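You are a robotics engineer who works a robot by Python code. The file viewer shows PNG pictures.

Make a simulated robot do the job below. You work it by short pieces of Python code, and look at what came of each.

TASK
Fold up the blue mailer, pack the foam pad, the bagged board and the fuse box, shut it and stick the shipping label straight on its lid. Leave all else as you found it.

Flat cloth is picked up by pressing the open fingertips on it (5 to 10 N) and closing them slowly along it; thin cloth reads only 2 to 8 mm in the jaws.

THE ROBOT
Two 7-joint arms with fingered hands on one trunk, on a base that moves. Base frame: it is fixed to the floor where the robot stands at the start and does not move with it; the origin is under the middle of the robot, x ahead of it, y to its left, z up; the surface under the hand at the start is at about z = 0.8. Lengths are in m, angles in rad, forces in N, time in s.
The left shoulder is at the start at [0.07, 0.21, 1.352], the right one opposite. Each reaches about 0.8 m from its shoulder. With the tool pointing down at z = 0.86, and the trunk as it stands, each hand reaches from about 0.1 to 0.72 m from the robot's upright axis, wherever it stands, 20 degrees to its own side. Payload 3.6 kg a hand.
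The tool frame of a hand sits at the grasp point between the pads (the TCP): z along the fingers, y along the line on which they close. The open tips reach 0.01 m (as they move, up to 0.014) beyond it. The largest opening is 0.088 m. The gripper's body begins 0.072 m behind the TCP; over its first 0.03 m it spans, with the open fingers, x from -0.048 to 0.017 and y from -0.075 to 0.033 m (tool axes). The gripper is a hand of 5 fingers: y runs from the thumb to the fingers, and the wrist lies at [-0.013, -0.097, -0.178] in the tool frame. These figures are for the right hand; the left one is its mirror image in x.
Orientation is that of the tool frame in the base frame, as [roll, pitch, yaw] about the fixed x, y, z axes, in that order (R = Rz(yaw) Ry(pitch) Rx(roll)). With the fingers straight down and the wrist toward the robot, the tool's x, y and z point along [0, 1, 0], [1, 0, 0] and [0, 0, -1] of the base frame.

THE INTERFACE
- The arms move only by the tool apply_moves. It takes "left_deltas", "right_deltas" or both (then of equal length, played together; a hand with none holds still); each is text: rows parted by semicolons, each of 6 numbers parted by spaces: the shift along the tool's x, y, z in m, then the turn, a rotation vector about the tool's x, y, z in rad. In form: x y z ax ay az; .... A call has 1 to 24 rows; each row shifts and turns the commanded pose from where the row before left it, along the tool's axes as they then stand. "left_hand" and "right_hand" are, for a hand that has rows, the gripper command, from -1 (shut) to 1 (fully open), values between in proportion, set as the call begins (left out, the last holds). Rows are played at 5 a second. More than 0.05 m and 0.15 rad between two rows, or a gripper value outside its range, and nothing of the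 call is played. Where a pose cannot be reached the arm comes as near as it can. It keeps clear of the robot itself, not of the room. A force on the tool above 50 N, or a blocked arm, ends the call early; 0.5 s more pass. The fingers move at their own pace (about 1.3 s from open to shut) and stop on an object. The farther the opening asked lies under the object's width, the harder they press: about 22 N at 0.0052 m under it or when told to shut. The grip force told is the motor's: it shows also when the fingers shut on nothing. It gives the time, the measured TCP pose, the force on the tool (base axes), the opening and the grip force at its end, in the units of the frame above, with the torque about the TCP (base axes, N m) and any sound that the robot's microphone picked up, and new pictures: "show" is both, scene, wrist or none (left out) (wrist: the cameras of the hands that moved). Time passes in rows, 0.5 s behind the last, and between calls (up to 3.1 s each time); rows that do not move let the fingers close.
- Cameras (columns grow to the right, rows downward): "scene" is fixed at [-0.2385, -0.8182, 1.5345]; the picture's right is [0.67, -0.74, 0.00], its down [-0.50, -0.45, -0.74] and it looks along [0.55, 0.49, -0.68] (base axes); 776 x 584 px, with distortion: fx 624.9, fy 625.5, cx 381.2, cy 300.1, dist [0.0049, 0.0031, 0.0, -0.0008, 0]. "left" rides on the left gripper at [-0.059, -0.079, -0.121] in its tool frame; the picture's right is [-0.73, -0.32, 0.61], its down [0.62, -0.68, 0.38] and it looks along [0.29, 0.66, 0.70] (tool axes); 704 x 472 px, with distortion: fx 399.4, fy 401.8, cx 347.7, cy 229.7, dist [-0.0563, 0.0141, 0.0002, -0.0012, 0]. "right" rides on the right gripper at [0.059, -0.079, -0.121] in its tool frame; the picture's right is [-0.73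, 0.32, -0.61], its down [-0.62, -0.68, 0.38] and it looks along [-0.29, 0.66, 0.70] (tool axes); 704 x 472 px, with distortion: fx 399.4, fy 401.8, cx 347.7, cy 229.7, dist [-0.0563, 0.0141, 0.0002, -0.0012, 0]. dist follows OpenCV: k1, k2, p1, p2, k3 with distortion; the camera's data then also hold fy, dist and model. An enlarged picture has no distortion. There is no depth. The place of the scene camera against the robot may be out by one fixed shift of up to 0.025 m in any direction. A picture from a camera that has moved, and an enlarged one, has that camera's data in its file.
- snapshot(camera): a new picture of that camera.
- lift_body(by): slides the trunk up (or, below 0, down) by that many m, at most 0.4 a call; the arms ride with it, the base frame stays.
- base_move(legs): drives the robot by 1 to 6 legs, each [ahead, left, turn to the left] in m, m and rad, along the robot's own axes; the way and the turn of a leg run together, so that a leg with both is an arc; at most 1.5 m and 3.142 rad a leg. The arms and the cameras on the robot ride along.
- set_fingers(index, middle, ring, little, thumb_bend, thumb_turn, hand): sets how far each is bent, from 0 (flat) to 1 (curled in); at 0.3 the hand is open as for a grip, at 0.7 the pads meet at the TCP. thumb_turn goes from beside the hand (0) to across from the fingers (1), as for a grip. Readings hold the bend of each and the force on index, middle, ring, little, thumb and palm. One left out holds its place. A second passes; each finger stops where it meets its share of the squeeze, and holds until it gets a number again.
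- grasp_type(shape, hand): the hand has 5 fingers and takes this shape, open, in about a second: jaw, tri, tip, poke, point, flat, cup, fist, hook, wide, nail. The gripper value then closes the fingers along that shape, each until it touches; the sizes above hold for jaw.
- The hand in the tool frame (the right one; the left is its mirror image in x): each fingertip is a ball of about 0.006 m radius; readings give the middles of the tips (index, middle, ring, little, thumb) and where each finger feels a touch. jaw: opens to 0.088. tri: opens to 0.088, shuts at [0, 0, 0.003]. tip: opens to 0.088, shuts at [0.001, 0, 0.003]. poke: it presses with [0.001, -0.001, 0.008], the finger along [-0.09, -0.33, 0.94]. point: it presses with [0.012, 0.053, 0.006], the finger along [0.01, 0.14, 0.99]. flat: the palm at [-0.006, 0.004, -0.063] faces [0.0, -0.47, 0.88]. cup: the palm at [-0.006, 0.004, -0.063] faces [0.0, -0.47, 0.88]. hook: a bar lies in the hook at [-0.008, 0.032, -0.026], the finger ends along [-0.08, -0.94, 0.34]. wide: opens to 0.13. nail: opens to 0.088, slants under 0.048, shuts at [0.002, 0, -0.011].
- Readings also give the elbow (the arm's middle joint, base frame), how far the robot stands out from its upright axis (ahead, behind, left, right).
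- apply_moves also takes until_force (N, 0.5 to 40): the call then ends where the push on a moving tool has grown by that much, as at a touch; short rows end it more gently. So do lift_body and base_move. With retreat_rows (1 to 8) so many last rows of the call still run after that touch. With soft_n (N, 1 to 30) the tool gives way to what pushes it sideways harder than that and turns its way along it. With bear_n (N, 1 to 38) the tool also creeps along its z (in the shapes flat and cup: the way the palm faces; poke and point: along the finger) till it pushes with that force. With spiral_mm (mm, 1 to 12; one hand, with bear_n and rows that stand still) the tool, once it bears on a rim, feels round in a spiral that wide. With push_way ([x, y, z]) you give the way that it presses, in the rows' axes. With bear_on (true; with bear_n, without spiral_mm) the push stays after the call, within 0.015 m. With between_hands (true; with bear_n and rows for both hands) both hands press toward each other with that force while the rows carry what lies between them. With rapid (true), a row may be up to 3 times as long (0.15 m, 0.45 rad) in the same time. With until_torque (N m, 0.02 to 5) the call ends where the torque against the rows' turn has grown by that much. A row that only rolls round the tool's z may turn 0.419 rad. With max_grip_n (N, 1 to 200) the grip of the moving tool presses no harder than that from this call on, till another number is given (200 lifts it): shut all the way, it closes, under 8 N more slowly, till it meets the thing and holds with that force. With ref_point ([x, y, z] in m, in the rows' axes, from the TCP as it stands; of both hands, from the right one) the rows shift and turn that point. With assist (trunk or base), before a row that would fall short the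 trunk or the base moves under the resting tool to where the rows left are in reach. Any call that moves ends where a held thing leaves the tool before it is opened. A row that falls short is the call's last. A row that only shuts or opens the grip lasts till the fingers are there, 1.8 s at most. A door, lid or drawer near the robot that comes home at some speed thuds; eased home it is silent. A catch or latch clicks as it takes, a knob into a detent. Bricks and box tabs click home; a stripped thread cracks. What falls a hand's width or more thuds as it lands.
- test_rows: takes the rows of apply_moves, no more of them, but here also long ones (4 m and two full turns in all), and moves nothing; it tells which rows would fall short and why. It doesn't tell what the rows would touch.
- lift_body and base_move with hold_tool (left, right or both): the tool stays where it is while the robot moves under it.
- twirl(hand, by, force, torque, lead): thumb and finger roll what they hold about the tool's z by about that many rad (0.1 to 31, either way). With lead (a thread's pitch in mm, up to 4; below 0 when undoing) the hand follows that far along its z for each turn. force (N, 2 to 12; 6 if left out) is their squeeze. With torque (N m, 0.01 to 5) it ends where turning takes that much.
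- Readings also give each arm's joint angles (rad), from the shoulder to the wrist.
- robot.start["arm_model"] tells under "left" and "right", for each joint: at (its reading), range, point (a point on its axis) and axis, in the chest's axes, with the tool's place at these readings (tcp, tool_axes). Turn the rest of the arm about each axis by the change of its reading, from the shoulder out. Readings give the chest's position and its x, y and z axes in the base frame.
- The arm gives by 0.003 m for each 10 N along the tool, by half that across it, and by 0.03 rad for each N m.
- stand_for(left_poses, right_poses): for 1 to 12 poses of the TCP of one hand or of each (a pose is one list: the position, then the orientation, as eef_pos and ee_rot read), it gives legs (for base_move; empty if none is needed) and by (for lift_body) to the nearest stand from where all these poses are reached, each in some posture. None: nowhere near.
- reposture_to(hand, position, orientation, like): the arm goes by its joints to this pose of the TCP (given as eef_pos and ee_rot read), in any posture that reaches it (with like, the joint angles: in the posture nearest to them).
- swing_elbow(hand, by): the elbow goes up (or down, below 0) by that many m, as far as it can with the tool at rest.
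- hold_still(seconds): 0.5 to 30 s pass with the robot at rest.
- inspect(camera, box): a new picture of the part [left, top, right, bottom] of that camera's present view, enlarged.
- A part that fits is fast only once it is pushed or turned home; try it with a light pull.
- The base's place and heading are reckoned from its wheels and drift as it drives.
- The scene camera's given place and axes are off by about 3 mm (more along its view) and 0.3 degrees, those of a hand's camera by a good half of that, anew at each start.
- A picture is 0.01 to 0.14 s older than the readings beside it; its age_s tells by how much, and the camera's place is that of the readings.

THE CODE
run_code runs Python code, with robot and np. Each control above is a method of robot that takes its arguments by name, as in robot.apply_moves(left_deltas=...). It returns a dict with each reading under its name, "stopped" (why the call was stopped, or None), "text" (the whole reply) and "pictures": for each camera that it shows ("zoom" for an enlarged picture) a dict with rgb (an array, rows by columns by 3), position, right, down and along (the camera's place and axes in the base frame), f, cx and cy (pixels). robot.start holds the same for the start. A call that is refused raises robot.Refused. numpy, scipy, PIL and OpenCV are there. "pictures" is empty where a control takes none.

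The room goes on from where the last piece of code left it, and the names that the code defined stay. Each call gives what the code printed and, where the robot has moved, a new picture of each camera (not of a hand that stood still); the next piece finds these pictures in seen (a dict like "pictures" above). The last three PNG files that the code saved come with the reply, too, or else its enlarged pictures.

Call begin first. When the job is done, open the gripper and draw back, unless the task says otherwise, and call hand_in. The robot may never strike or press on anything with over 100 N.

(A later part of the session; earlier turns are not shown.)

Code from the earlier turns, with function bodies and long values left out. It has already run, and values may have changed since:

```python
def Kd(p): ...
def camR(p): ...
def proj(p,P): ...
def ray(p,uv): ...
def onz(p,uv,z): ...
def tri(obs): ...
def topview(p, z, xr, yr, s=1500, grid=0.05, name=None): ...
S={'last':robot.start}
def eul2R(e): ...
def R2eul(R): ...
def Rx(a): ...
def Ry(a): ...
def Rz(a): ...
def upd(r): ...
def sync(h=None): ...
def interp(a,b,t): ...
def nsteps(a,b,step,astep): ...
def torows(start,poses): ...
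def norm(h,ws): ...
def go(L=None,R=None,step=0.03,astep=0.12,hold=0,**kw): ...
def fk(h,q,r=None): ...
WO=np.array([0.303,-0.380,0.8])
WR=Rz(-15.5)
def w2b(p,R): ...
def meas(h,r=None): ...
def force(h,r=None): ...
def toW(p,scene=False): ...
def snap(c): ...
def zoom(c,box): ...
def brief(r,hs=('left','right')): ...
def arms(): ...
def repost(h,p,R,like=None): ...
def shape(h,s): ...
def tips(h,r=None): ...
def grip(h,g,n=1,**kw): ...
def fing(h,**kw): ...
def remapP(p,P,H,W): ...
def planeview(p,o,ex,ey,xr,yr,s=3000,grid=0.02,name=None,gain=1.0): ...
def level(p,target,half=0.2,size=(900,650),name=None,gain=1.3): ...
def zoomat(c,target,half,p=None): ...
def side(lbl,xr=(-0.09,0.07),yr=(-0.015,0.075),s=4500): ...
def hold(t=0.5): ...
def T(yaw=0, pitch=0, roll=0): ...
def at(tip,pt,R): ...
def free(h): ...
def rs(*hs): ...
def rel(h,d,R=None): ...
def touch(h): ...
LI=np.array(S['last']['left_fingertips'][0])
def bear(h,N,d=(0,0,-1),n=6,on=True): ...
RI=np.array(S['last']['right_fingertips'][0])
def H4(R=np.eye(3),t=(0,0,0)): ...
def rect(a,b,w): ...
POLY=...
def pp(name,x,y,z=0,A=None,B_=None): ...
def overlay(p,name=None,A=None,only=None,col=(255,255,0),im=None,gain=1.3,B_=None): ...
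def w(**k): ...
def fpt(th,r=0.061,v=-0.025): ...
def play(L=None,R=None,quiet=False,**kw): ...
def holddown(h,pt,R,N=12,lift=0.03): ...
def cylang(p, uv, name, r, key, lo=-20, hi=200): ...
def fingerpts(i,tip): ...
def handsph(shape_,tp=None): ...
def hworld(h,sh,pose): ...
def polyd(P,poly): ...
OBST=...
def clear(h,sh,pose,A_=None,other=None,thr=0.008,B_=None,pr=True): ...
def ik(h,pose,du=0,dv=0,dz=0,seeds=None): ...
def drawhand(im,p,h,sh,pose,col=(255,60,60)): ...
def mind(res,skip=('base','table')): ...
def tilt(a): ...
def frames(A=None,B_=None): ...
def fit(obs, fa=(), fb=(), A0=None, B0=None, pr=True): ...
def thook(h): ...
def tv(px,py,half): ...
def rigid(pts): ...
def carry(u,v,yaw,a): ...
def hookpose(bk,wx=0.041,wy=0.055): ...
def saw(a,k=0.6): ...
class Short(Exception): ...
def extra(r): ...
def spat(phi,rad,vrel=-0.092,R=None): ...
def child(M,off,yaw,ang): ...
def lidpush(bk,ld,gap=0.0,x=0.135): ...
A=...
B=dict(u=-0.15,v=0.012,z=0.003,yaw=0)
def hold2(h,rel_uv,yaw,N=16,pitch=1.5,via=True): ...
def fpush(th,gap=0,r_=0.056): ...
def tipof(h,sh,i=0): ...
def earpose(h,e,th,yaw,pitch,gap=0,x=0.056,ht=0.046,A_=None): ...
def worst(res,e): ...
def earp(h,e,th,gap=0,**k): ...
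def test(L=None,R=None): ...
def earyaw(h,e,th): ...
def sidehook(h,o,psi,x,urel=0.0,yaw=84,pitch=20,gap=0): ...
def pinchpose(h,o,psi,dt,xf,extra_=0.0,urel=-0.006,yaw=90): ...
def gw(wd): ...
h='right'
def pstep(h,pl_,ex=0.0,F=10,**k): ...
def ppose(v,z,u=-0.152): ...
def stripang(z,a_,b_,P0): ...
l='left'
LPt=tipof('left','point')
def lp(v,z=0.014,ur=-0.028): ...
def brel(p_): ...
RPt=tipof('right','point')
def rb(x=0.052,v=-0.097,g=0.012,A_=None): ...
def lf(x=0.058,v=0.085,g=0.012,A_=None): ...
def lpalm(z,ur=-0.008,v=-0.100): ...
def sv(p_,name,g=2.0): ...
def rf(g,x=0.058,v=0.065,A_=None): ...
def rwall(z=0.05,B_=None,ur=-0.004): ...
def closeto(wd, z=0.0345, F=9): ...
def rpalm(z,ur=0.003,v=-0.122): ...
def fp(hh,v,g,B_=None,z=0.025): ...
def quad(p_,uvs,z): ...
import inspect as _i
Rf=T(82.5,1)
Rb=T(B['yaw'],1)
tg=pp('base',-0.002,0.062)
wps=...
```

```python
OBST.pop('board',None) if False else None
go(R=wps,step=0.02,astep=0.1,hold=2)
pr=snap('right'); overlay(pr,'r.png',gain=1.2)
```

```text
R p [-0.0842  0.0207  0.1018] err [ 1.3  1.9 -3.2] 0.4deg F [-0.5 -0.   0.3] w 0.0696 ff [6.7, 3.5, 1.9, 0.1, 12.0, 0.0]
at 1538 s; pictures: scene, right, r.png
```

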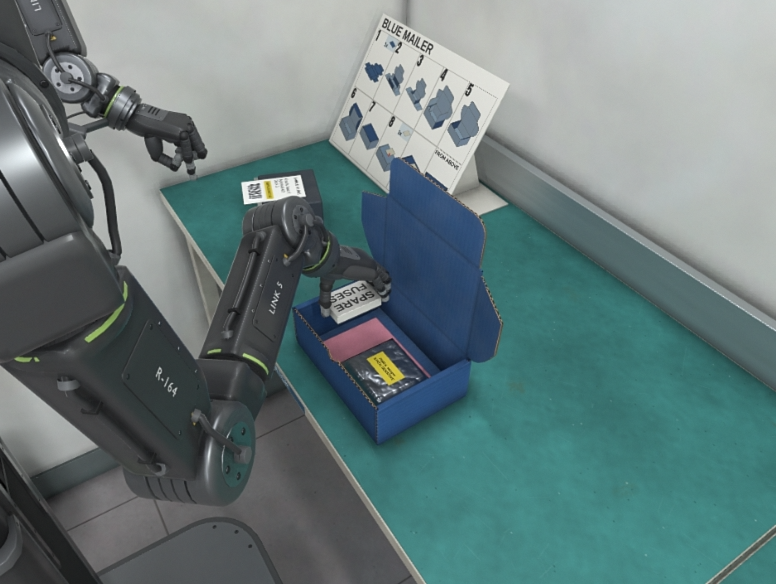

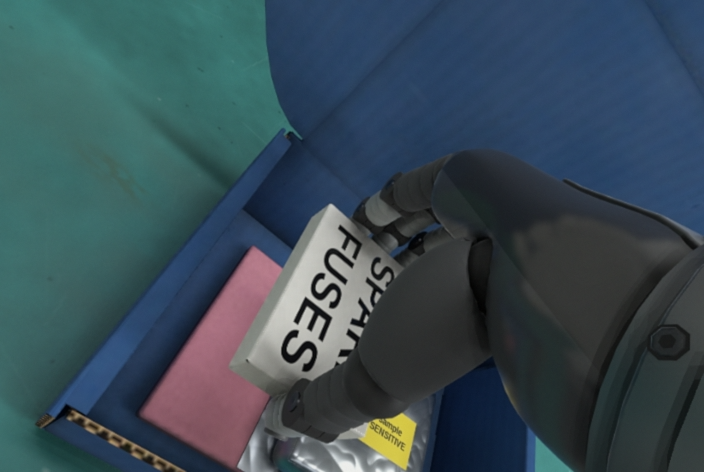

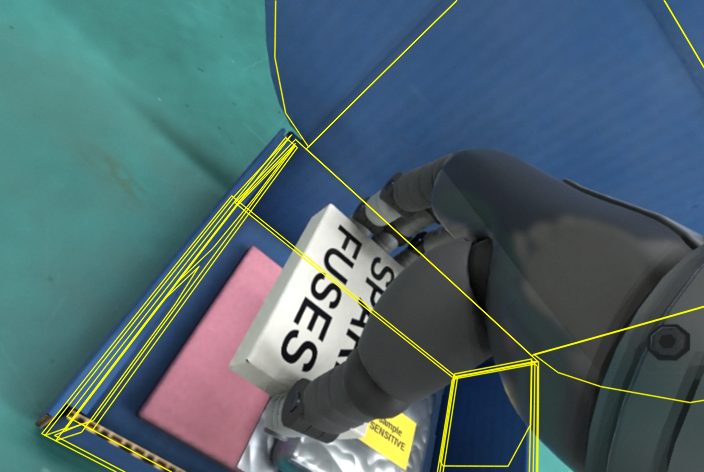

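```python
for uv in [(252,247),(138,414)]: print('foam',brel(onz(pr,uv,0.0145)[0]))
for uv in [(238,466),(268,400)]: print('bag seam',brel(onz(pr,uv,0.016)[0]))
zt=meas(h)[0][2]-0.0099+0.014
for uv in [(331,204),(247,360),(404,266)]: print('fuse top',brel(onz(pr,uv,zt)[0]))
print(brel(meas(h)[0]))
```

```text
foam [0.0486 0.0878 0.0115]
foam [-0.0565  0.0893  0.0115]
bag seam [-0.0552  0.0362  0.013 ]
bag seam [-0.0219  0.0364  0.013 ]
fuse top [0.0285 0.0861 0.1029]
fuse top [-0.0446  0.0864  0.1029]
fuse top [0.0296 0.0417 0.1029]
[-0.0056  0.064   0.0988]
at 1538 s; pictures: none, as the robot has not moved
```

```python
tg=pp('base',-0.003,0.062)
go(R=(np.array([tg[0],tg[1],0.04]),Rb),step=0.012,hold=2)
print(brel(meas(h)[0]))
go(R=(np.array([tg[0],tg[1],0.02]),Rb),step=0.003,until_force=2)
print(brel(meas(h)[0]), S['last']['stopped'])
```

```text
R p [-0.0811  0.0189  0.0368] err [ 0.4  0.2 -3.2] 0.4deg F [-0.2  0.  -0.5] w 0.0696 ff [6.6, 3.4, 1.9, 0.0, 11.8, 0.0]
[-0.0026  0.0622  0.0338]
  STOP: stopped in row 7 (right hand): the force on the tool changed by as much as was asked; the commanded pose now l
R p [-0.081   0.0187  0.0232] err [0. 0. 0.] 0.0deg F [-0.9 -0.8  0.5] w 0.0699 ff [7.0, 3.5, 1.9, 0.1, 12.2, 0.0]
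[-0.0024  0.062   0.0202] stopped in row 7 (right hand): the force on the tool changed by as much as was asked; the commanded pose now lies on the row's line, as far along as the tool got
at 1541 s; pictures: scene, right
```

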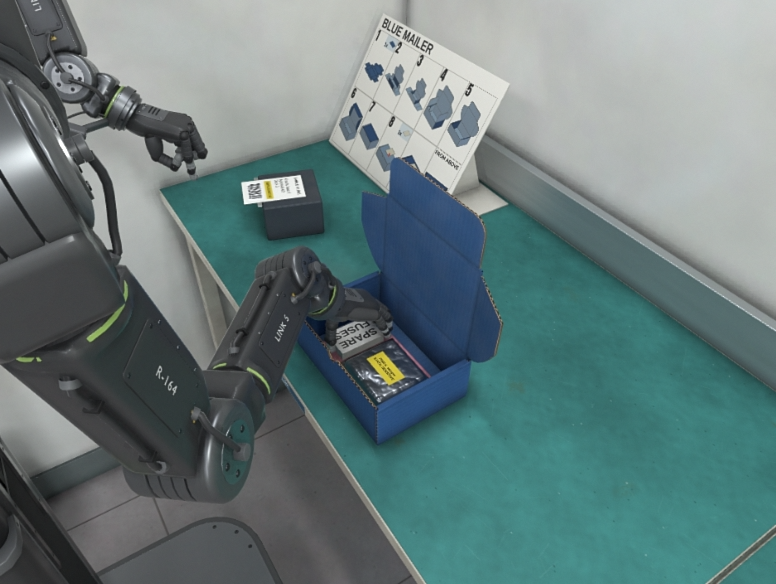

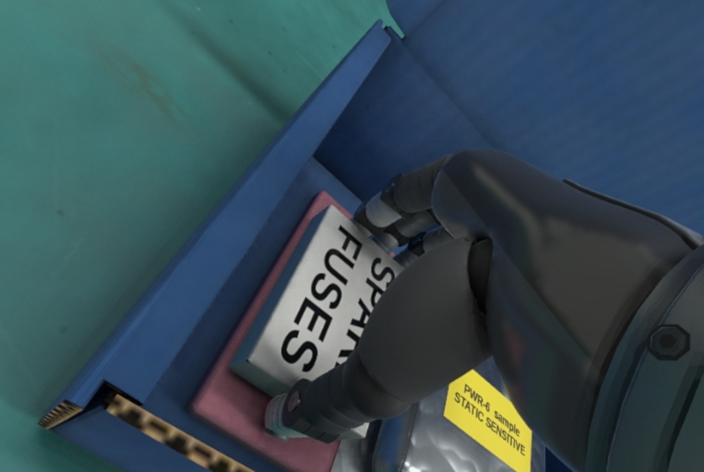

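```python
S['holding']=False
go(R=rel(h,(0,0,0.001)))
grip(h,0.3,3)
go(R=rel(h,(0,0,0.03)),step=0.008)
go(R=rel(h,(-0.02,0,0.09)),step=0.02,hold=1)
pr=snap('right')
```

```text
R p [-0.0816  0.0191  0.0235] err [-0.6  0.3 -0.7] 0.0deg F [-0.1 -0.4  0.2] w 0.07 ff [6.9, 3.3, 1.9, 0.1, 12.1, 0.0]
R p [-0.0818  0.0191  0.0225] err [-0.8  0.4 -1.7] 0.0deg F [-1.2 -0.5  0.6] w 0.086 ff [0.1, 0.0, 0.0, 0.1, 0.0, 0.1]
R p [-0.0835  0.0196  0.0524] err [-2.5  0.9 -1.8] 0.1deg F [0.5 0.1 0.9] w 0.086 ff [0.1, 0.1, 0.0, 0.0, 0.0, 0.0]
R p [-0.101   0.0183  0.1435] err [-0.  -0.5 -0.7] 0.1deg F [ 0.1 -0.2  0.4] w 0.086 ff [0.0, 0.0, 0.1, 0.0, 0.0, 0.0]
at 1547 s; pictures: scene, right
```

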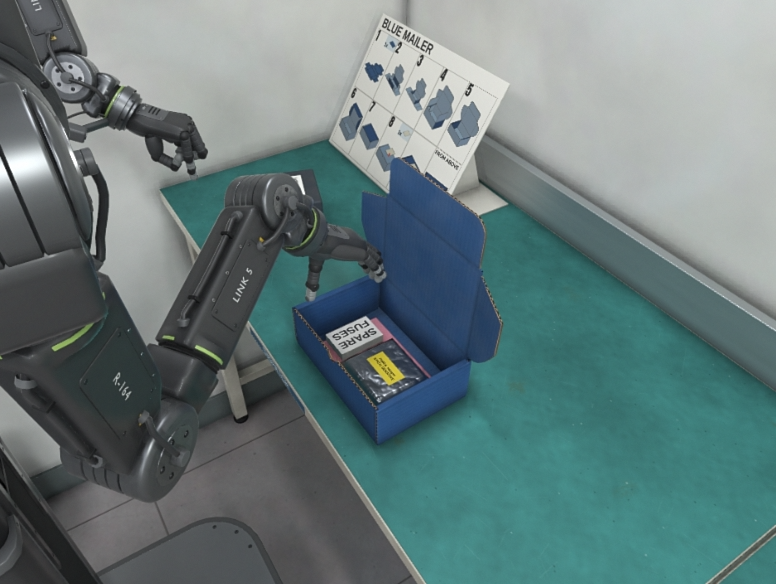

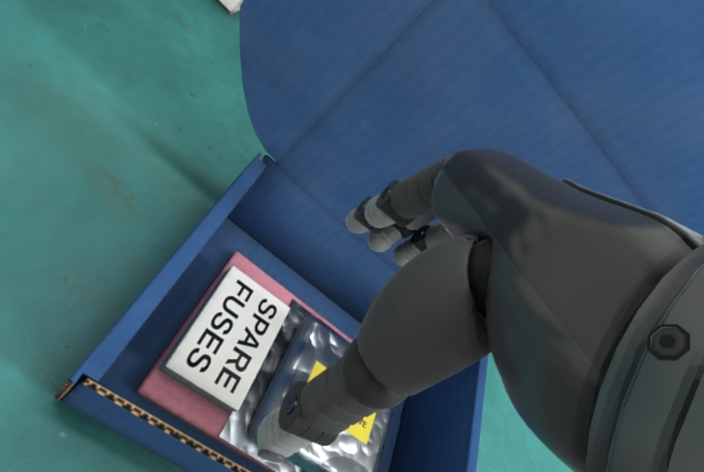

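```python
go(R=(np.array([-0.16,-0.24,0.16]),T(20,5)),step=0.03,hold=1)
zs=zoom('scene',[320,5,520,205]); sv(zs,'a.png',1.3)
zb=zoom('scene',[270,140,540,460]); sv(zb,'b.png',1.4)
print(POLY)
import dis,io
print({k:globals()[k] for k in ('DU','DV','HF','HB','HO','HS','HI','LL','LT')})
```

```text
R p [-0.1612 -0.2394  0.1615] err [-1.2  0.6  1.5] 0.2deg F [ 1.   0.3 -0.3] w 0.086 ff [0.1, 0.0, 0.1, 0.1, 0.0, 0.2]
{'base': [(-0.0778, -0.116), (0.0778, -0.116), (0.0778, 0.116), (-0.0778, 0.116)], 'F': [(0, -0.1115), (0.0745, -0.1115), (0.0745, 0.1115), (0, 0.1115)], 'Bk': [(0, -0.1115), (0.076, -0.1115), (0.076, 0.1115), (0, 0.1115)], 'lid': [(0, -0.104), (0.151, -0.104), (0.151, 0.104), (0, 0.104)], 'tuck': [(0, -0.099), (0.05, -0.099), (0.065, -0.093), (0.07, -0.08), (0.07, 0.08), (0.065, 0.093), (0.05, 0.099), (0, 0.099)], 'eFL': [(0, 0.003), (0.069, 0.003), (0.072, 0.006), (0.072, 0.058), (0.047, 0.0725), (0, 0.0725)], 'eBL': [(0, -0.003), (0.069, -0.003), (0.072, -0.006), (0.072, -0.058), (0.047, -0.0725), (0, -0.0725)], 'wL': [(0, -0.002), (0.02, -0.008), (0.04, -0.027), (0.067, -0.068), (0.067, -0.121), (0, -0.145)], 'oL': [(0, -0.0778), (0.075, -0.0778), (0.075, 0.0778), (0, 0.0778)], 'sL': [(0, -0.075), (0.008, -0.075), (0.008, 0.075), (0, 0.075)], 'iL': [(0, -0.073), (0.073, -0.073), (0.073, 0.073), (0, 0.073)], 'eFR': [(0, -0.003), (0.069, -0.003), (0.072, -0.006), (0.072, -0.058), (0.047, -0.0725), (0, -0.0725)], 'eBR': [(0, 0.003), (0.069, 0.003), (0.072, 0.006), (0.072, 0.058), (0.047, 0.0725), (0, 0.0725)], 'wR': [(0, 0.002), (0.02, 0.008), (0.04, 0.027), (0.067, 0.068), (0.067, 0.121), (0, 0.145)], 'oR': [(0, -0.0778), (0.075, -0.0778), (0.075, 0.0778), (0, 0.0778)], 'sR': [(0, -0.075), (0.008, -0.075), (0.008, 0.075), (0, 0.075)], 'iR': [(0, -0.073), (0.073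, -0.073), (0.073, 0.073), (0, 0.073)]}
{'DU': 0.0778, 'DV': 0.116, 'HF': 0.0745, 'HB': 0.076, 'HO': 0.075, 'HS': 0.008, 'HI': 0.073, 'LL': 0.151, 'LT': 0.07}
at 1549 s; pictures: scene, right, a.png, b.png
```

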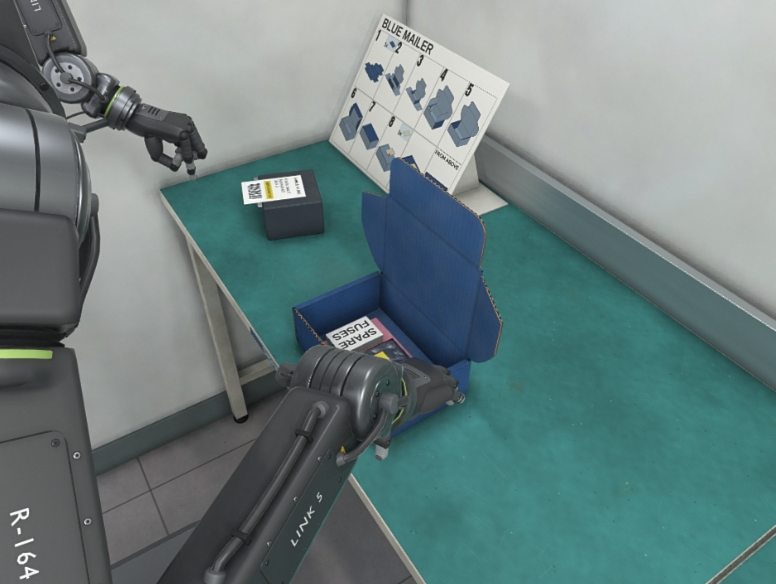

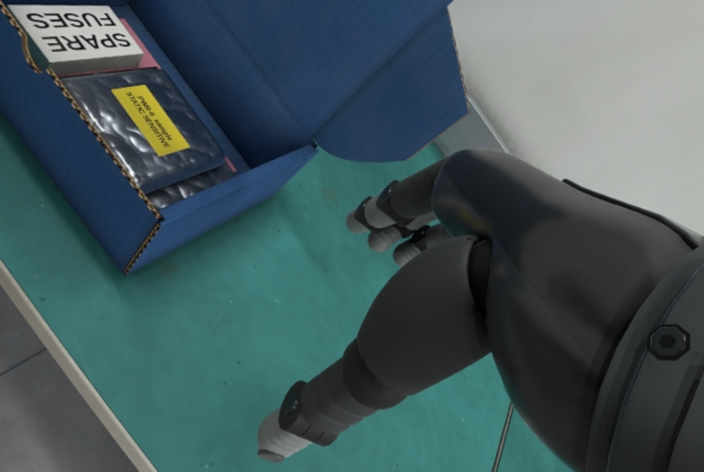

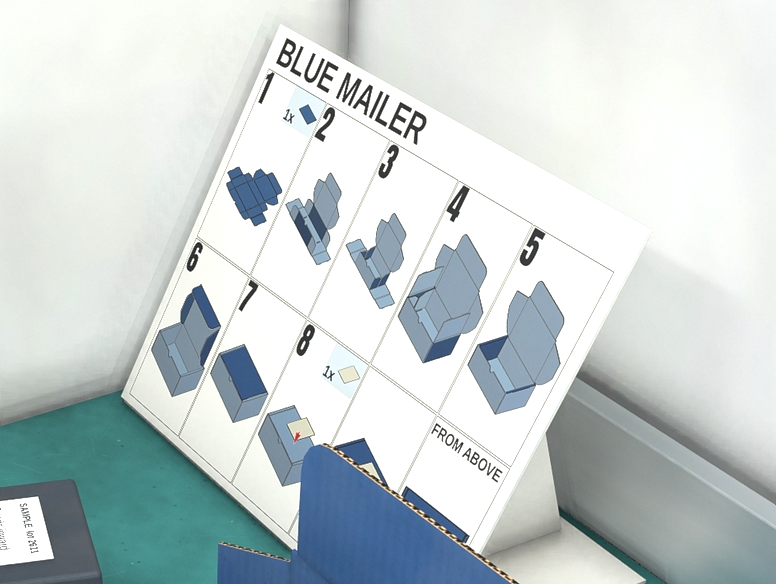

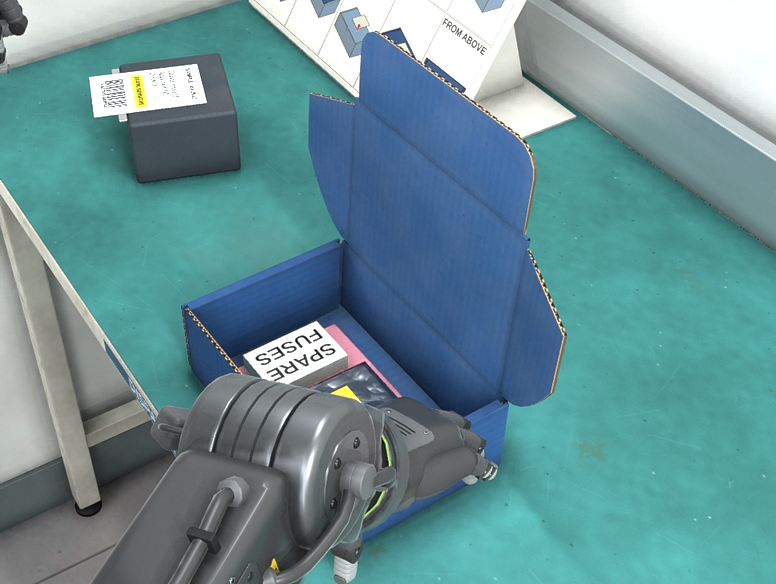

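```python
pr=snap('right'); ps=snap('scene')
overlay(pr,'r.png',gain=1.5); overlay(zb,'b.png',gain=1.4)
print(pp('wR',0.05,0.08,0),pp('wR',0.05,0.08,-0.008),pp('wL',0.05,-0.08,-0.008),pp('tuck',0.05,0,-0.008),pp('F',0.0745,0.05,0))
print(RI,LI,RPt,LPt)
print(arms())
```

```text
[-0.0025 -0.1939  0.1582] [ 0.0053 -0.1955  0.1576] [0.0095 0.1129 0.1568] [ 0.022  -0.0409  0.2775] [-0.1508 -0.0949  0.076 ]
[0.0024 0.0001 0.0022] [-0.0019 -0.001   0.0022] [0.0101 0.0496 0.0012] [-0.0101  0.0496  0.0012]
left q [-0.627, 2.061, -0.63, 2.363, -1.377, -0.7, 2.616] elbowW [-0.3438  0.4823  0.6287]
right q [-0.49, 0.789, -0.082, 2.347, 0.443, -0.918, 0.276] elbowW [-0.5184 -0.4336  0.3381]
chestW [-0.5101 -0.0063  0.5383] base [-0.1894, -0.2498, -0.268]
None
at 1549 s; pictures: r.png, b.png
```

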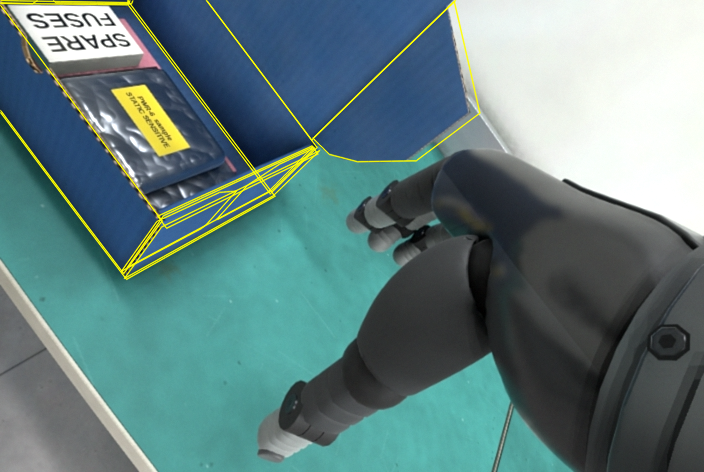

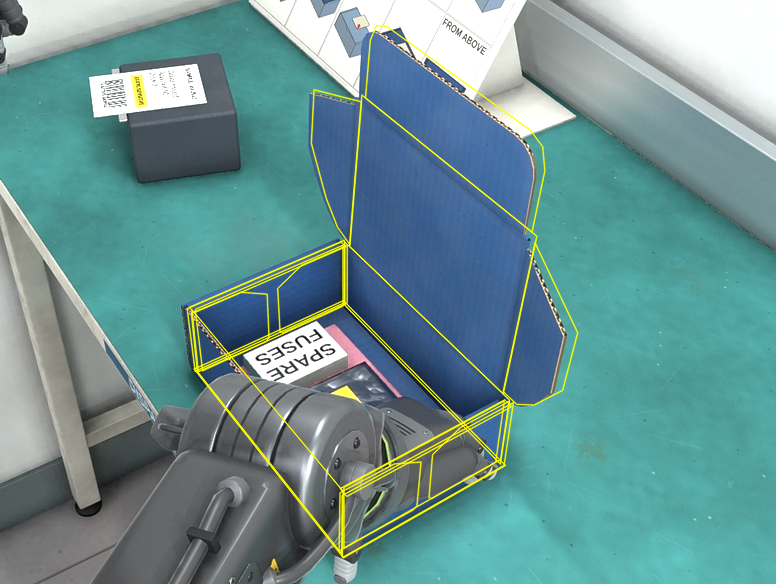

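```python
shape(h,'poke')
q_=(np.array([-0.10,-0.185,0.15]),T(0,-5)); clear(h,'poke',q_,thr=0.03); print(ik(h,q_)[0])
go(R=q_,step=0.03,hold=2)
pr=snap('right'); overlay(pr,'r.png',gain=1.5)
```

```text
right poke | 
0.0
R p [-0.0995 -0.1842  0.1505] err [0.5 0.8 0.5] 0.2deg F [-0.2 -0.3  0.4] w 0.0 ff [0.1, 0.0, 0.0, 0.1, 0.0, 0.0]
at 1553 s; pictures: scene, right, r.png
```

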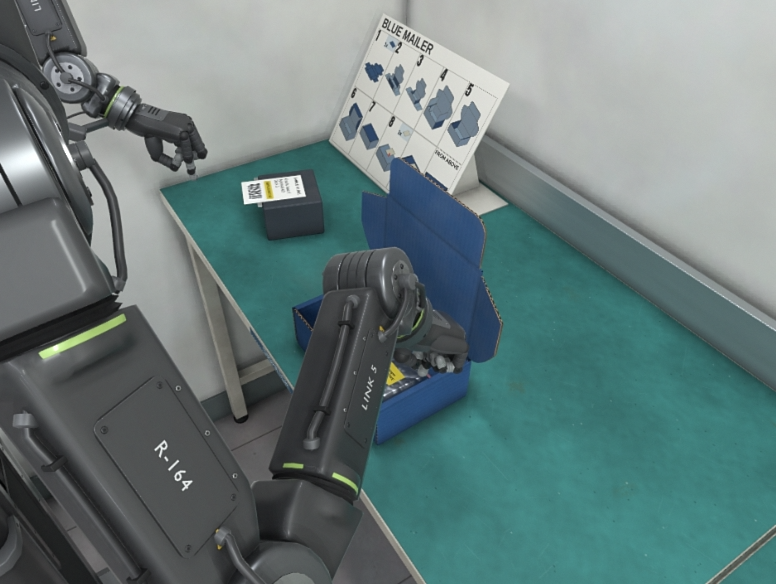

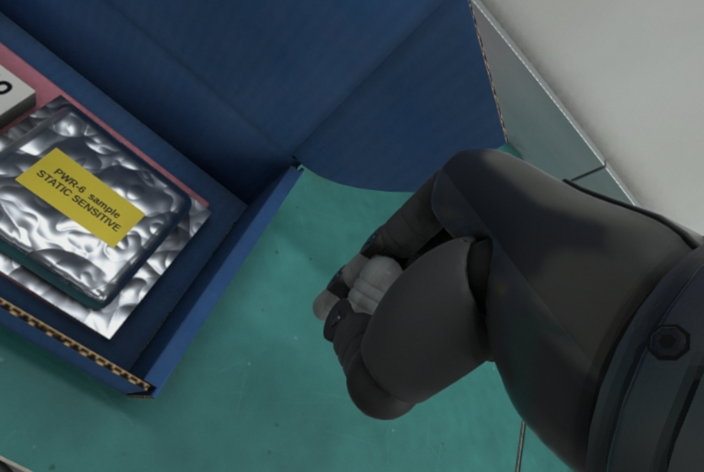

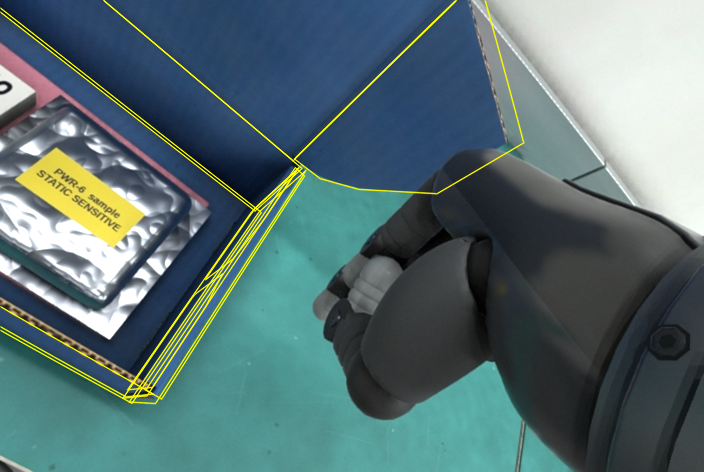

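```python
for nm,uv,z in [('seam FR',(109,338),0.016),('seam BR',(211,211),0.016),('body FR',(102,305),0.033),('body BR',(190,200),0.033),('foam BR',(208,201),0.0145),('floor BR',(247,204),0.0045)]:
    print(nm,brel(onz(pr,uv,z)[0]))
# wing corner triangulation
zb=zoom('scene',[420,220,540,400])
def wingpose(s,ang,lid,r=0.045,y=0.08,off=0.0075,yaw=None,pitch=30,roll=0):
    nm='wR' if s<0 else 'wL'
    A_=dict(A); A_[nm]=ang; A_['lid']=lid
    p=pp(nm,r,-s*y,-off,A_)
    R=T(B['yaw']-s*yaw,pitch,roll)
    return at(p,RI if s<0 else LI,R),A_
for yaw,pitch in [(80,45),(80,70),(95,45),(95,70),(100,90),(70,30)]:
    print('== yaw',yaw,'pitch',pitch)
    for ang,lid in [(13,-4),(45,8),(90,8),(135,-8)]:
        q_,A_=wingpose(-1,ang,lid,yaw=yaw,pitch=pitch)
        print(ang,round(ik(h,q_)[0],3),end=' ')
        clear(h,'poke',q_,A_,thr=0.006)
```

```text
seam FR [-0.0564 -0.084   0.013 ]
seam BR [ 0.0452 -0.0853  0.013 ]
body FR [-0.0469 -0.0705  0.03  ]
body BR [ 0.0334 -0.0705  0.03  ]
foam BR [ 0.0509 -0.0795  0.0115]
floor BR [ 0.0749 -0.1035  0.0015]
== yaw 80 pitch 45
13 0.0 right poke | tuck/flange:-25 tuck/palm:-16 tuck/middle1:-6 tuck/middle3:-6 tuck/index3:-6 tuck/middle2:-5 tuck/wrist:-5 tuck/index2:-3 tuck/index1:0 tuck/thumb1:3 tuck/thumb3:3 tuck/thumb2:4
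45 0.0 right poke | tuck/flange:-31 tuck/palm:-18 tuck/wrist:-13 tuck/middle3:-6 tuck/middle2:-5 tuck/index1:-2 tuck/middle1:-2 tuck/index2:-2 tuck/bracket:-1 tuck/index3:0 tuck/thumb1:0 tuck/thumb3:3
90 0.0 right poke | tuck/palm:-16 tuck/ring1:-8 tuck/flange:-7 tuck/little3:-6 tuck/little2:-6 tuck/ring2:-5 tuck/little1:-2 tuck/ring3:1 tuck/middle1:6
135 0.0 right poke | 
== yaw 80 pitch 70
13 0.0 right poke | tuck/ring1:-7 tuck/ring2:-7 wR/flange:-7 tuck/ring3:-5 tuck/little1:-4 tuck/little3:-4 tuck/palm:-3 tuck/little2:-2 wR/palm:5
45 0.0 right poke | tuck/palm:-11 wR/flange:-7 tuck/ring1:-6 tuck/ring2:-6 tuck/little3:-6 tuck/little2:-5 tuck/little1:-5 tuck/ring3:0 wR/palm:1 lid/little3:4 lid/ring2:5 tuck/middle1:6
90 0.0 right poke | wR/thumb1:-9 wR/little3:2 wR/thumb2:3
135 0.0 right poke | wR/index3:0
== yaw 95 pitch 45
13 0.0 right poke | tuck/flange:-24 tuck/palm:-18 tuck/wrist:-8 tuck/bracket:-8 tuck/thumb1:-8 tuck/middle1:-8 tuck/middle2:-8 tuck/middle3:-6 tuck/thumb2:-4 tuck/index3:1 tuck/index2:2 tuck/thumb3:2
45 0.0 right poke | tuck/flange:-19 tuck/palm:-19 tuck/thumb1:-12 tuck/bracket:-7 tuck/middle2:-7 tuck/middle1:-7 tuck/middle3:-6 tuck/wrist:-4 tuck/index1:-2 tuck/thumb2:-1 tuck/index2:1 tuck/thumb3:2
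90 0.0 right poke | tuck/flange:-35 tuck/palm:-19 tuck/ring1:-8 tuck/bracket:-8 tuck/ring2:-7 tuck/ring3:-6 tuck/middle1:-1 lid/flange:1 tuck/little2:1 tuck/little3:1 tuck/little1:2 tuck/wrist:6
135 0.0 right poke | tuck/palm:-19 tuck/flange:-16 lid/flange:-11 tuck/little1:-7 wR/flange:-6 tuck/little2:-5 lid/palm:-5 tuck/little3:-4 lid/little2:-2 lid/little3:-2 wR/thumb1:4 lid/ring2:6
== yaw 95 pitch 70
13 0.136 right poke | lid/thumb1:-9 tuck/index1:-8 tuck/thumb2:-8 lid/thumb2:-8 tuck/index2:-8 tuck/thumb3:-7 tuck/palm:-7 tuck/index3:-6 tuck/thumb1:-6 wR/thumb1:-6 lid/thumb3:-1 lid/index3:0
45 0.08 right poke | wR/thumb1:-12 tuck/index1:-9 lid/thumb1:-8 tuck/index2:-6 tuck/palm:-5 lid/thumb2:-4 tuck/thumb3:-3 tuck/index3:-3 wR/thumb2:-2 lid/index3:-1 tuck/thumb1:-1 tuck/middle2:-1
90 0.109 right poke | wR/thumb1:-10 wR/thumb2:-8 lid/ring2:-7 lid/ring3:-6 lid/ring1:-6 tuck/ring1:-6 tuck/ring2:-6 tuck/middle1:-4 wR/ring3:0 tuck/middle2:2 tuck/palm:2 lid/middle2:3
135 0.236 right poke | wR/ring1:-8 wR/middle1:-8 wR/middle2:-8 lid/ring1:-7 lid/ring2:-7 wR/ring2:-6 lid/ring3:-6 wR/ring3:-6 wR/index2:-6 wR/index3:-6 wR/middle3:-4 lid/little1:1
== yaw 100 pitch 90
13 0.583 right poke | 
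45 0.539 right poke | wR/index3:4 lid/index3:5
90 0.572 right poke | wR/index3:3
135 0.698 right poke | table/wrist:-26
== yaw 70 pitch 30
13 0.0 right poke | tuck/flange:-23 tuck/palm:-14 tuck/thumb1:-14 tuck/thumb2:-8 tuck/wrist:-2 tuck/thumb3:3
45 0.0 right poke | tuck/flange:-28 tuck/palm:-18 tuck/thumb1:-14 tuck/wrist:-11 tuck/thumb2:-9 tuck/bracket:3
90 0.0 right poke | tuck/palm:-19 tuck/flange:-16 tuck/middle3:-4 tuck/wrist:-4 tuck/middle2:-3 tuck/middle1:-2 tuck/ring3:-1 lid/middle2:1 tuck/ring2:1 lid/middle3:1 tuck/index1:2 wL/index3:3
135 0.0 right poke | tuck/little1:-4 tuck/little2:-4 tuck/palm:1 tuck/little3:2 tuck/ring1:3 tuck/ring2:3
at 1553 s; pictures: 1139_zoom.png
```

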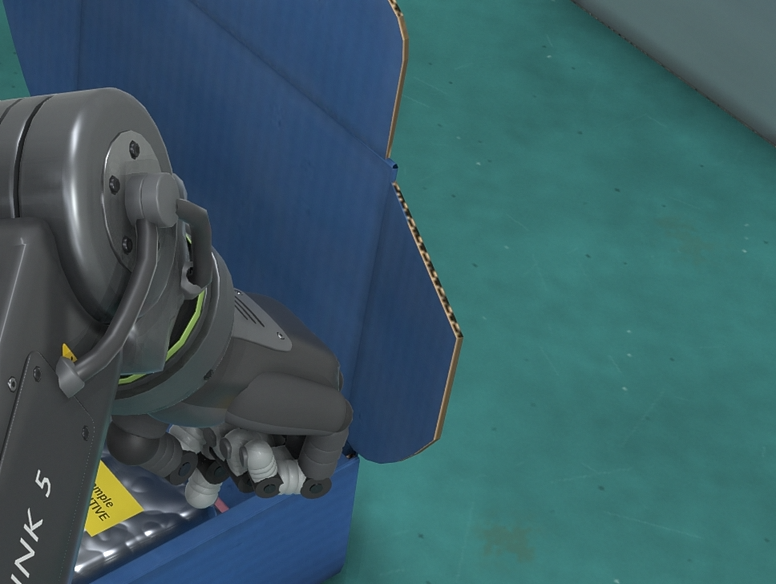

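```python
def wingpose(s,ang,lid,r=0.045,y=0.08,off=0.0075,yaw=None,pitch=30,roll=0):
    nm='wR' if s<0 else 'wL'
    A_=dict(A); A_[nm]=ang; A_['lid']=lid
    p=pp(nm,r,-s*y,-off,A_)
    R=T(B['yaw']-s*yaw,pitch,roll)
    return at(RI if s<0 else LI,p,R),A_
for yaw,pitch in [(80,45),(80,70),(95,45),(95,70),(100,60),(110,45),(60,45),(40,45)]:
    print('== yaw',yaw,'pitch',pitch)
    for ang,lid in [(13,-4),(45,8),(90,8),(135,-8)]:
        q_,A_=wingpose(-1,ang,lid,yaw=yaw,pitch=pitch)
        print(ang,round(ik(h,q_)[0],3),end=' ')
        clear(h,'poke',q_,A_,thr=0.006)
```

```text
== yaw 80 pitch 45
13 0.0 right poke | wR/index1:-8 wR/index2:-7 wR/thumb2:-5 wR/thumb3:-4 wR/index3:-3 wR/middle1:4 wR/middle2:4
45 0.0 right poke | wR/index3:-1 wR/index2:2
90 0.0 right poke | wR/index3:-1 wR/middle1:-1 wR/middle2:-1 wR/index2:3
135 0.0 right poke | wR/ring1:-5 wR/ring2:-5 wR/middle1:-4 wR/middle2:-4 wR/little1:-2 wR/little2:-2 wR/index3:-2 lid/little1:2 lid/little2:2 wR/index2:5
== yaw 80 pitch 70
13 0.202 right poke | wR/index2:-5 wR/index3:-3 wR/thumb2:-2 wR/index1:-2 wR/thumb3:-1 wR/middle1:5 wR/middle2:5
45 0.141 right poke | wR/index3:-1 wR/index2:4
90 0.079 right poke | wR/index3:-1
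135 0.053 right poke | wR/index3:-2
== yaw 95 pitch 45
13 0.118 right poke | wR/index1:-4 wR/index2:-3 wR/index3:-2 wR/thumb2:-2 wR/thumb3:-1 wR/middle1:4 wR/middle2:4
45 0.031 right poke | wR/index3:-2 wR/index2:3
90 0.0 right poke | wR/middle1:-4 wR/middle2:-4 wR/index3:-2 wR/index2:4 wR/ring1:4 wR/ring2:4
135 0.0 right poke | wR/little1:-8 wR/ring1:-8 wR/ring2:-7 wR/little2:-7 wR/middle1:-6 wR/middle2:-6 wR/little3:-6 lid/little1:-5 lid/little2:-5 lid/little3:-4 wR/index3:-2 lid/palm:-1
== yaw 95 pitch 70
13 0.39 right poke | wR/index3:-1 wR/index2:0 wR/thumb2:1 wR/thumb3:2 wR/index1:3
45 0.32 right poke | wR/index3:-2
90 0.252 right poke | wR/index3:-2
135 0.234 right poke | wR/ring1:-3 wR/ring2:-3 wR/index3:-2 wR/little1:-1 wR/little2:-1 lid/little1:0 lid/little2:0 wR/little3:3 wR/ring3:4 lid/ring2:4 lid/little3:4 wR/middle1:5
== yaw 100 pitch 60
13 0.345 right poke | wR/index3:-1 wR/index2:0 wR/index1:1 wR/thumb2:2 wR/thumb3:3
45 0.266 right poke | wR/index3:-2 wR/index2:6
90 0.193 right poke | wR/index3:-2 wR/middle1:6 wR/middle2:6
135 0.185 right poke | lid/little1:-8 lid/little2:-8 wR/ring1:-8 wR/ring2:-8 wR/little1:-8 wR/little2:-8 wR/little3:-3 lid/little3:-3 wR/index3:-2 wR/ring3:-1 wR/middle1:-1 wR/middle2:-1
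== yaw 110 pitch 45
13 0.299 right poke | wR/index3:-1 wR/index2:-1 wR/index1:0 wR/middle1:3 wR/middle2:3 wR/thumb2:4 wR/thumb3:5
45 0.206 right poke | wR/index3:-2 wR/index2:4 wR/middle1:5 wR/middle2:5
90 0.131 right poke | wR/middle1:-6 wR/middle2:-6 wR/ring1:-2 wR/ring2:-2 wR/index3:-2 wR/little1:4 wR/little2:4 wR/index2:4 lid/little1:5 lid/little2:5
135 0.142 right poke | lid/palm:-10 tuck/palm:-9 wR/ring1:-8 lid/little1:-8 wR/middle1:-8 wR/middle2:-8 lid/little2:-7 wR/ring2:-6 wR/ring3:-6 tuck/little1:-6 lid/little3:-5 wR/palm:-5
== yaw 60 pitch 45
13 0.0 right poke | wR/index2:-7 wR/index1:-6 wR/index3:-5 wR/thumb2:-1 wR/thumb3:-1 wR/middle3:0 wR/middle2:1 wR/middle1:2
45 0.0 right poke | wR/thumb2:-2 wR/index3:-2 wR/thumb3:-1 wR/index2:0 wR/index1:2
90 0.0 right poke | wR/index3:-2 wR/middle1:2 wR/middle2:2 wR/index2:2
135 0.0 right poke | wR/index3:-2 wR/middle1:-1 wR/middle2:-1 wR/ring1:4 wR/ring2:4 wR/index2:5
== yaw 40 pitch 45
13 0.0 right poke | wR/index2:-7 wR/index3:-6 wR/middle2:-6 wR/middle3:-6 wR/index1:-2 wR/middle1:-1 wR/thumb2:6
45 0.0 right poke | wR/thumb2:-7 wR/thumb3:-7 wR/index1:-4 wR/index2:-3 wR/index3:-2
90 0.0 right poke | wR/index3:-2 wR/index2:1 wR/index1:4 wR/middle1:5 wR/middle2:5
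135 0.0 right poke | wR/index3:-2 wR/middle1:2 wR/middle2:2 wR/index2:5
at 1553 s; pictures: none, as the robot has not moved
```

```python
Rl=T(B['yaw'],5)
pin=pp('F',0.0745-0.011,0.05,0); print(pin, brel(pin))
pin=pp('F',0.0745-0.011,-0.05,0); print(pin, brel(pin))
print(ik(l,(pin,Rl)))
print(test(L=[(np.array([-0.19,0.15,0.18]),T(-15,10)),(pin+[0,0,0.06],Rl),(pin,Rl)]))
clear(l,'half',(pin,Rl),thr=0.01)
print(robot.start['arm_model']['left'])
```

```text
[-0.151  -0.0949  0.065 ] [-0.0752 -0.05    0.062 ]
[-0.1534  0.005   0.065 ] [-0.0752  0.05    0.062 ]
(np.float64(0.0), array([-0.19,  0.1 , -0.75,  1.88, -0.59, -1.15,  0.86]), array([-0.48,  0.22,  0.23]))
  TEST: left hand would fall short: row 1, 2, 3 (row 1: joint 1, 4 at its end (1 is at the shoulder); short by 0.068 m and 0.175 rad; another posture of the arm reaches the last pose; with assist the robot looks for a place from which the rows are in reach) | left fingertips at the last pose, as now bent (base frame): [[0.156, -0.336, 0.862], [0.152, -0.325, 0.903], [0.152, -0.312, 0.909], [0.152, -0.301,
{'stopped': None, 'text': 'left hand would fall short: row 1, 2, 3 (row 1: joint 1, 4 at its end (1 is at the shoulder); short by 0.068 m and 0.175 rad; another posture of the arm reaches the last pose; with assist the robot looks for a place from which the rows are in reach)\nleft fingertips at the last pose, as now bent (base frame): [[0.156, -0.336, 0.862], [0.152, -0.325, 0.903], [0.152, -0.312, 0.909], [0.152, -0.301, 0.915], [0.149, -0.338, 0.899]]', 'left hand would fall short': 'row 1, 2, 3 (row 1: joint 1, 4 at its end (1 is at the shoulder); short by 0.068 m and 0.175 rad; another posture of the arm reaches the last pose; with assist the robot looks for a place from which the rows are in reach)', 'left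 fingertips at the last pose, as now bent (base frame)': [[0.156, -0.336, 0.862], [0.152, -0.325, 0.903], [0.152, -0.312, 0.909], [0.152, -0.301, 0.915], [0.149, -0.338, 0.899]], 'pictures': {}}
left half | 
{'at': [2.00765, 0.01117, -2.15199, 2.32897, 1.00234, -1.32034, 2.45498], 'range': [[-1.15192, 2.96706], [-0.40143, 2.56563], [-2.56563, 2.56563], [0.03491, 2.51327], [-2.86234, 2.86234], [-1.41372, 1.41372], [-3.00197, 3.00197]], 'point': [[0.0674, 0.1447, 0.0], [0.0674, 0.2126, -0.0001], [0.1508, 0.2137, 0.039], [0.3522, 0.1919, 0.1159], [0.3345, 0.1181, 0.0546], [0.246, -0.0039, -0.074], [0.2792, -0.0039, -0.1178]], 'axis': [[0.0, -1.0, 0.0017], [-0.4248, 0.0016, 0.9053], [-0.9052, -0.012, -0.4247], [0.3495, 0.5476, -0.7602], [0.4469, 0.6157, 0.649], [-0.5059, 0.7722, -0.3843], [-0.604, 0.001, 0.797]], 'slides': [False, False, False, False, False, False, False], 'tcp': [0.3434, -0.0167, -0.2515], 'tool_axes': [[-0.0009, 1.0, -0.0019], [1.0, 0.0009, 0.0027], [0.0027, -0.0019, -1.0]]}
at 1553 s; pictures: scene
```

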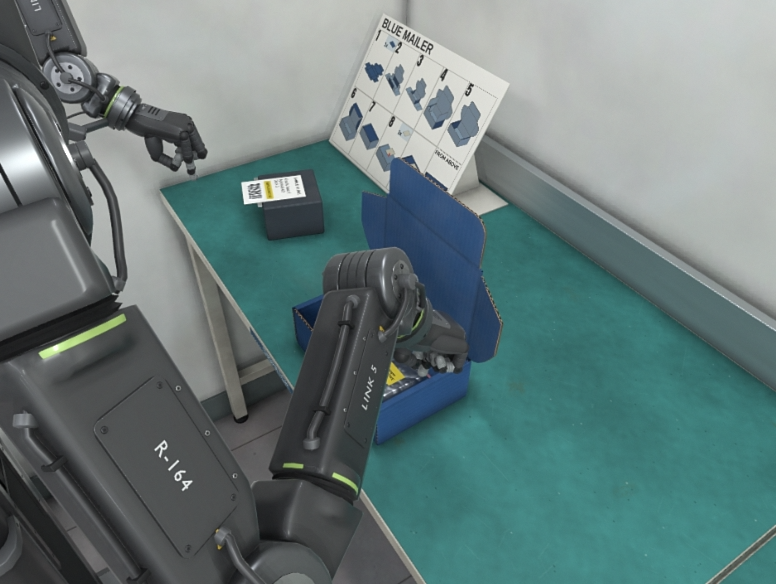

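```python
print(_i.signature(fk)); 
o_=fk(l,S['last']['left_joint angles']); print(o_)
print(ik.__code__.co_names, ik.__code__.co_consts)
q_=(np.array([-0.17,0.22,0.17]),T(-10,10))
for sd in ([0.3,0.9,-0.8,1.8,1.4,-0.6,-0.9],[-0.3,0.6,-0.3,2.0,0.2,-0.9,0.3]):
    print(ik(l,q_,seeds=[sd]))
```

```text
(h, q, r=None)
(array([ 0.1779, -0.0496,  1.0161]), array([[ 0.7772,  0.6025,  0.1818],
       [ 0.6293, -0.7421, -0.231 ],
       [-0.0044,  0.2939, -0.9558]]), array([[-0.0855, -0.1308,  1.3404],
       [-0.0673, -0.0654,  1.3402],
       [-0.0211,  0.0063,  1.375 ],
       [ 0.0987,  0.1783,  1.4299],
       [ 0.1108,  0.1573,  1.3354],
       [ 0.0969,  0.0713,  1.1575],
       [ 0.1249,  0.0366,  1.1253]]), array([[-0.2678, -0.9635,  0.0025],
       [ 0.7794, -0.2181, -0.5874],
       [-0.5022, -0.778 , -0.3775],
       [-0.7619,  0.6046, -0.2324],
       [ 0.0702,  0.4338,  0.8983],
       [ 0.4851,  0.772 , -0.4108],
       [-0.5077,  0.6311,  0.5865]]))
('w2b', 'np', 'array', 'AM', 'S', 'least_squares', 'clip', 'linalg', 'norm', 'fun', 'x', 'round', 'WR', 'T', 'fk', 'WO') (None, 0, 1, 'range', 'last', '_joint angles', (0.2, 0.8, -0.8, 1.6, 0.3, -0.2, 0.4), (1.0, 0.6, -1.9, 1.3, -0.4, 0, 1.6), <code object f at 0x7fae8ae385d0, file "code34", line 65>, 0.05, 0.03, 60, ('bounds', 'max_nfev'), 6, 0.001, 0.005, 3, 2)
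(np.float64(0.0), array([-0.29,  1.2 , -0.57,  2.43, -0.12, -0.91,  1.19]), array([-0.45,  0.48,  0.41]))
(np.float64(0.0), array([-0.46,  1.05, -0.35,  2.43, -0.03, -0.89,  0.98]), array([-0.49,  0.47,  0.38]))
at 1553 s; pictures: none, as the robot has not moved
```

```python
def b2w(p): return WR.T@(np.array(p)-WO)
def jpath(hh,q1,n=8):
    q0=np.array(S['last'][hh+'_joint angles'])
    for t_ in np.linspace(0,1,n):
        p_,R_,pts_,ax_=fk(hh,q0+(np.array(q1)-q0)*t_)
        print(round(t_,2),'tcp',np.round(b2w(p_),3),'wrist',np.round(b2w(pts_[5]),3),'elbow',np.round(b2w(pts_[3]),3))
q_=(np.array([-0.17,0.14,0.15]),T(-5,5))
e_,qq,el=ik(l,q_,seeds=[[-0.4,0.7,-0.4,2.2,-0.3,-0.9,0.8]]); print(e_,qq,el)
jpath(l,qq)
```

```text
0.0 [-0.16  0.73 -0.69  2.38 -0.15 -1.26  0.92] [-0.46  0.4   0.3 ]
0.0 tcp [-0.209  0.285  0.216] wrist [-0.319  0.38   0.357] elbow [-0.346  0.483  0.63 ]
0.14 tcp [-0.183  0.288  0.216] wrist [-0.326  0.362  0.339] elbow [-0.382  0.503  0.589]
0.29 tcp [-0.166  0.292  0.21 ] wrist [-0.329  0.338  0.322] elbow [-0.413  0.511  0.542]
0.43 tcp [-0.157  0.29   0.198] wrist [-0.326  0.309  0.308] elbow [-0.437  0.508  0.491]
0.57 tcp [-0.155  0.277  0.18 ] wrist [-0.319  0.275  0.3  ] elbow [-0.454  0.495  0.438]
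0.71 tcp [-0.158  0.247  0.162] wrist [-0.308  0.239  0.299] elbow [-0.463  0.471  0.387]
0.86 tcp [-0.163  0.201  0.15 ] wrist [-0.295  0.2    0.305] elbow [-0.464  0.437  0.339]
1.0 tcp [-0.169  0.14   0.151] wrist [-0.28   0.162  0.319] elbow [-0.457  0.394  0.298]
at 1553 s; pictures: none, as the robot has not moved
```

```python
go(R=(np.array([-0.08,-0.29,0.17]),T(45,35)),step=0.03)
repost(l,q_[0],q_[1],like=[float(x_) for x_ in qq])
shape(l,'jaw'); grip(l,gw(0.04),1,max_grip_n=200)
arms()
pl=snap('left'); overlay(pl,'l.png',gain=1.5)
```

```text
R p [-0.082  -0.2894  0.1703] err [-2.   0.6  0.3] 0.2deg F [ 0.5 -0.2  0.1] w 0.0 ff [0.0, 0.0, 0.1, 0.0, 0.0, 0.1]
L p [-0.1704  0.1397  0.1507] err [-0.4 -0.3  0.7] 0.4deg F [ 0.3 -0.2  0. ] w 0.0 ff [0.0, 0.0, 0.1, 0.1, 0.1, 0.1]
L p [-0.1707  0.1398  0.1507] err [-0.7 -0.2  0.7] 0.3deg F [0.1 0.1 0.3] w 0.0405 ff [0.1, 0.0, 0.0, 0.1, 0.0, 0.0]
left q [-0.157, 0.745, -0.698, 2.389, -0.148, -1.267, 0.934] elbowW [-0.4569  0.3958  0.2997]
right q [0.155, 1.333, -0.923, 1.778, 0.4, 0.422, 0.557] elbowW [-0.4102 -0.5113  0.4514]
chestW [-0.5089 -0.0087  0.5398] base [-0.1894, -0.2499, -0.268]
at 1561 s; pictures: scene, right, left, l.png
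```

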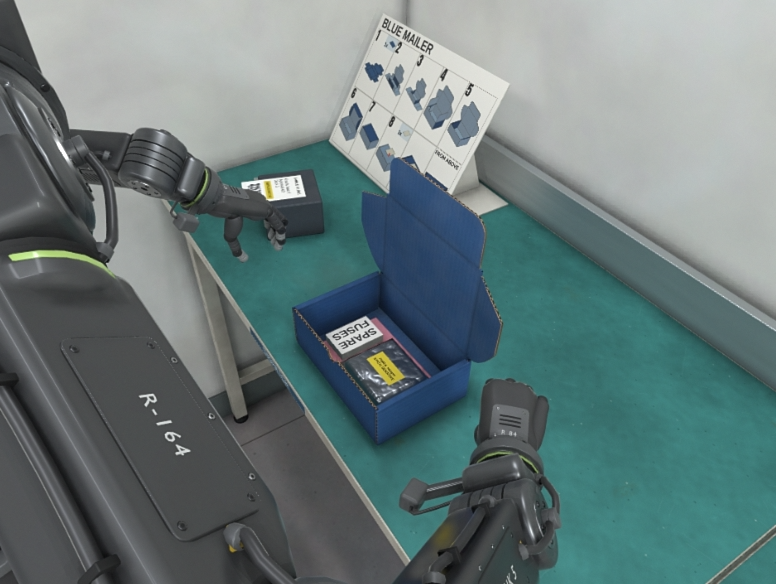

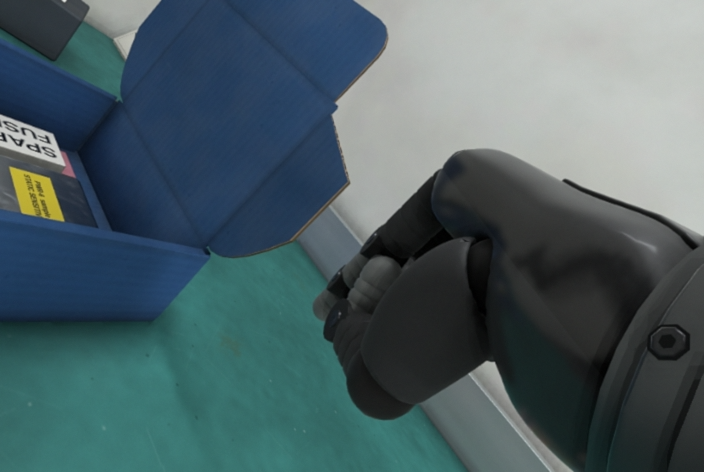

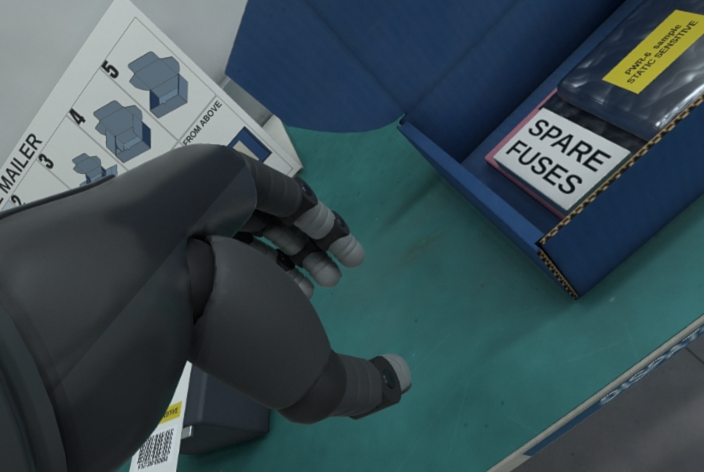

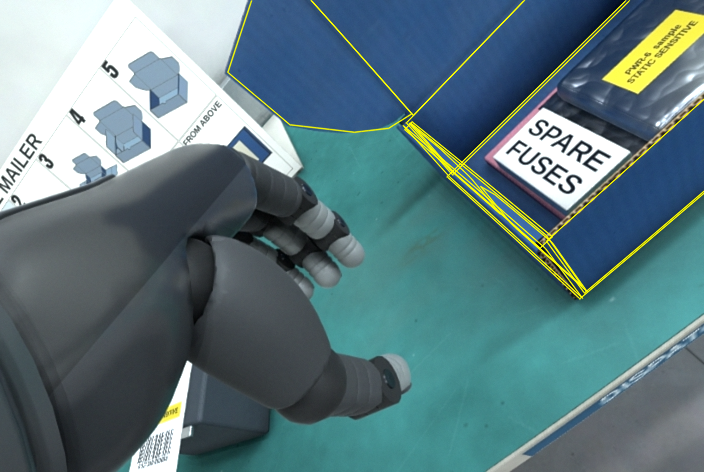

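```python
Rl=T(B['yaw'],6)
pin=pp('F',0.0745-0.012,-0.05,0)
wl=[(pin+[-0.003,0.02,0.06],Rl),(pin+[0,0,0.03],Rl),(pin,Rl)]
test(L=wl)
go(L=wl[:2],step=0.025)
go(L=wl[2],step=0.008,until_force=3)
print(brel(meas(l)[0]))
```

```text
TEST: every row is in reach | left fingertips at the last pose, as now bent (base frame): [[0.181, -0.345, 0.864], [0.184, -0.332, 0.864], [0.188, -0.319, 0.867], [0.191, -0.306, 0.877], [0.132, -0.328, 0.859]]
L p [-0.1543  0.0042  0.0942] err [-0.9 -0.8  0.2] 0.1deg F [0.4 0.6 0.2] w 0.0405 ff [0.0, 0.0, 0.0, 0.1, 0.1, 0.0]
L p [-0.1534  0.0042  0.0626] err [ 0.  -0.9 -1.4] 0.2deg F [-0.  -0.2 -0.1] w 0.0405 ff [0.0, 0.1, 0.0, 0.0, 0.0, 0.0]
[-0.0752  0.0491  0.0596]
at 1565 s; pictures: scene, left
```

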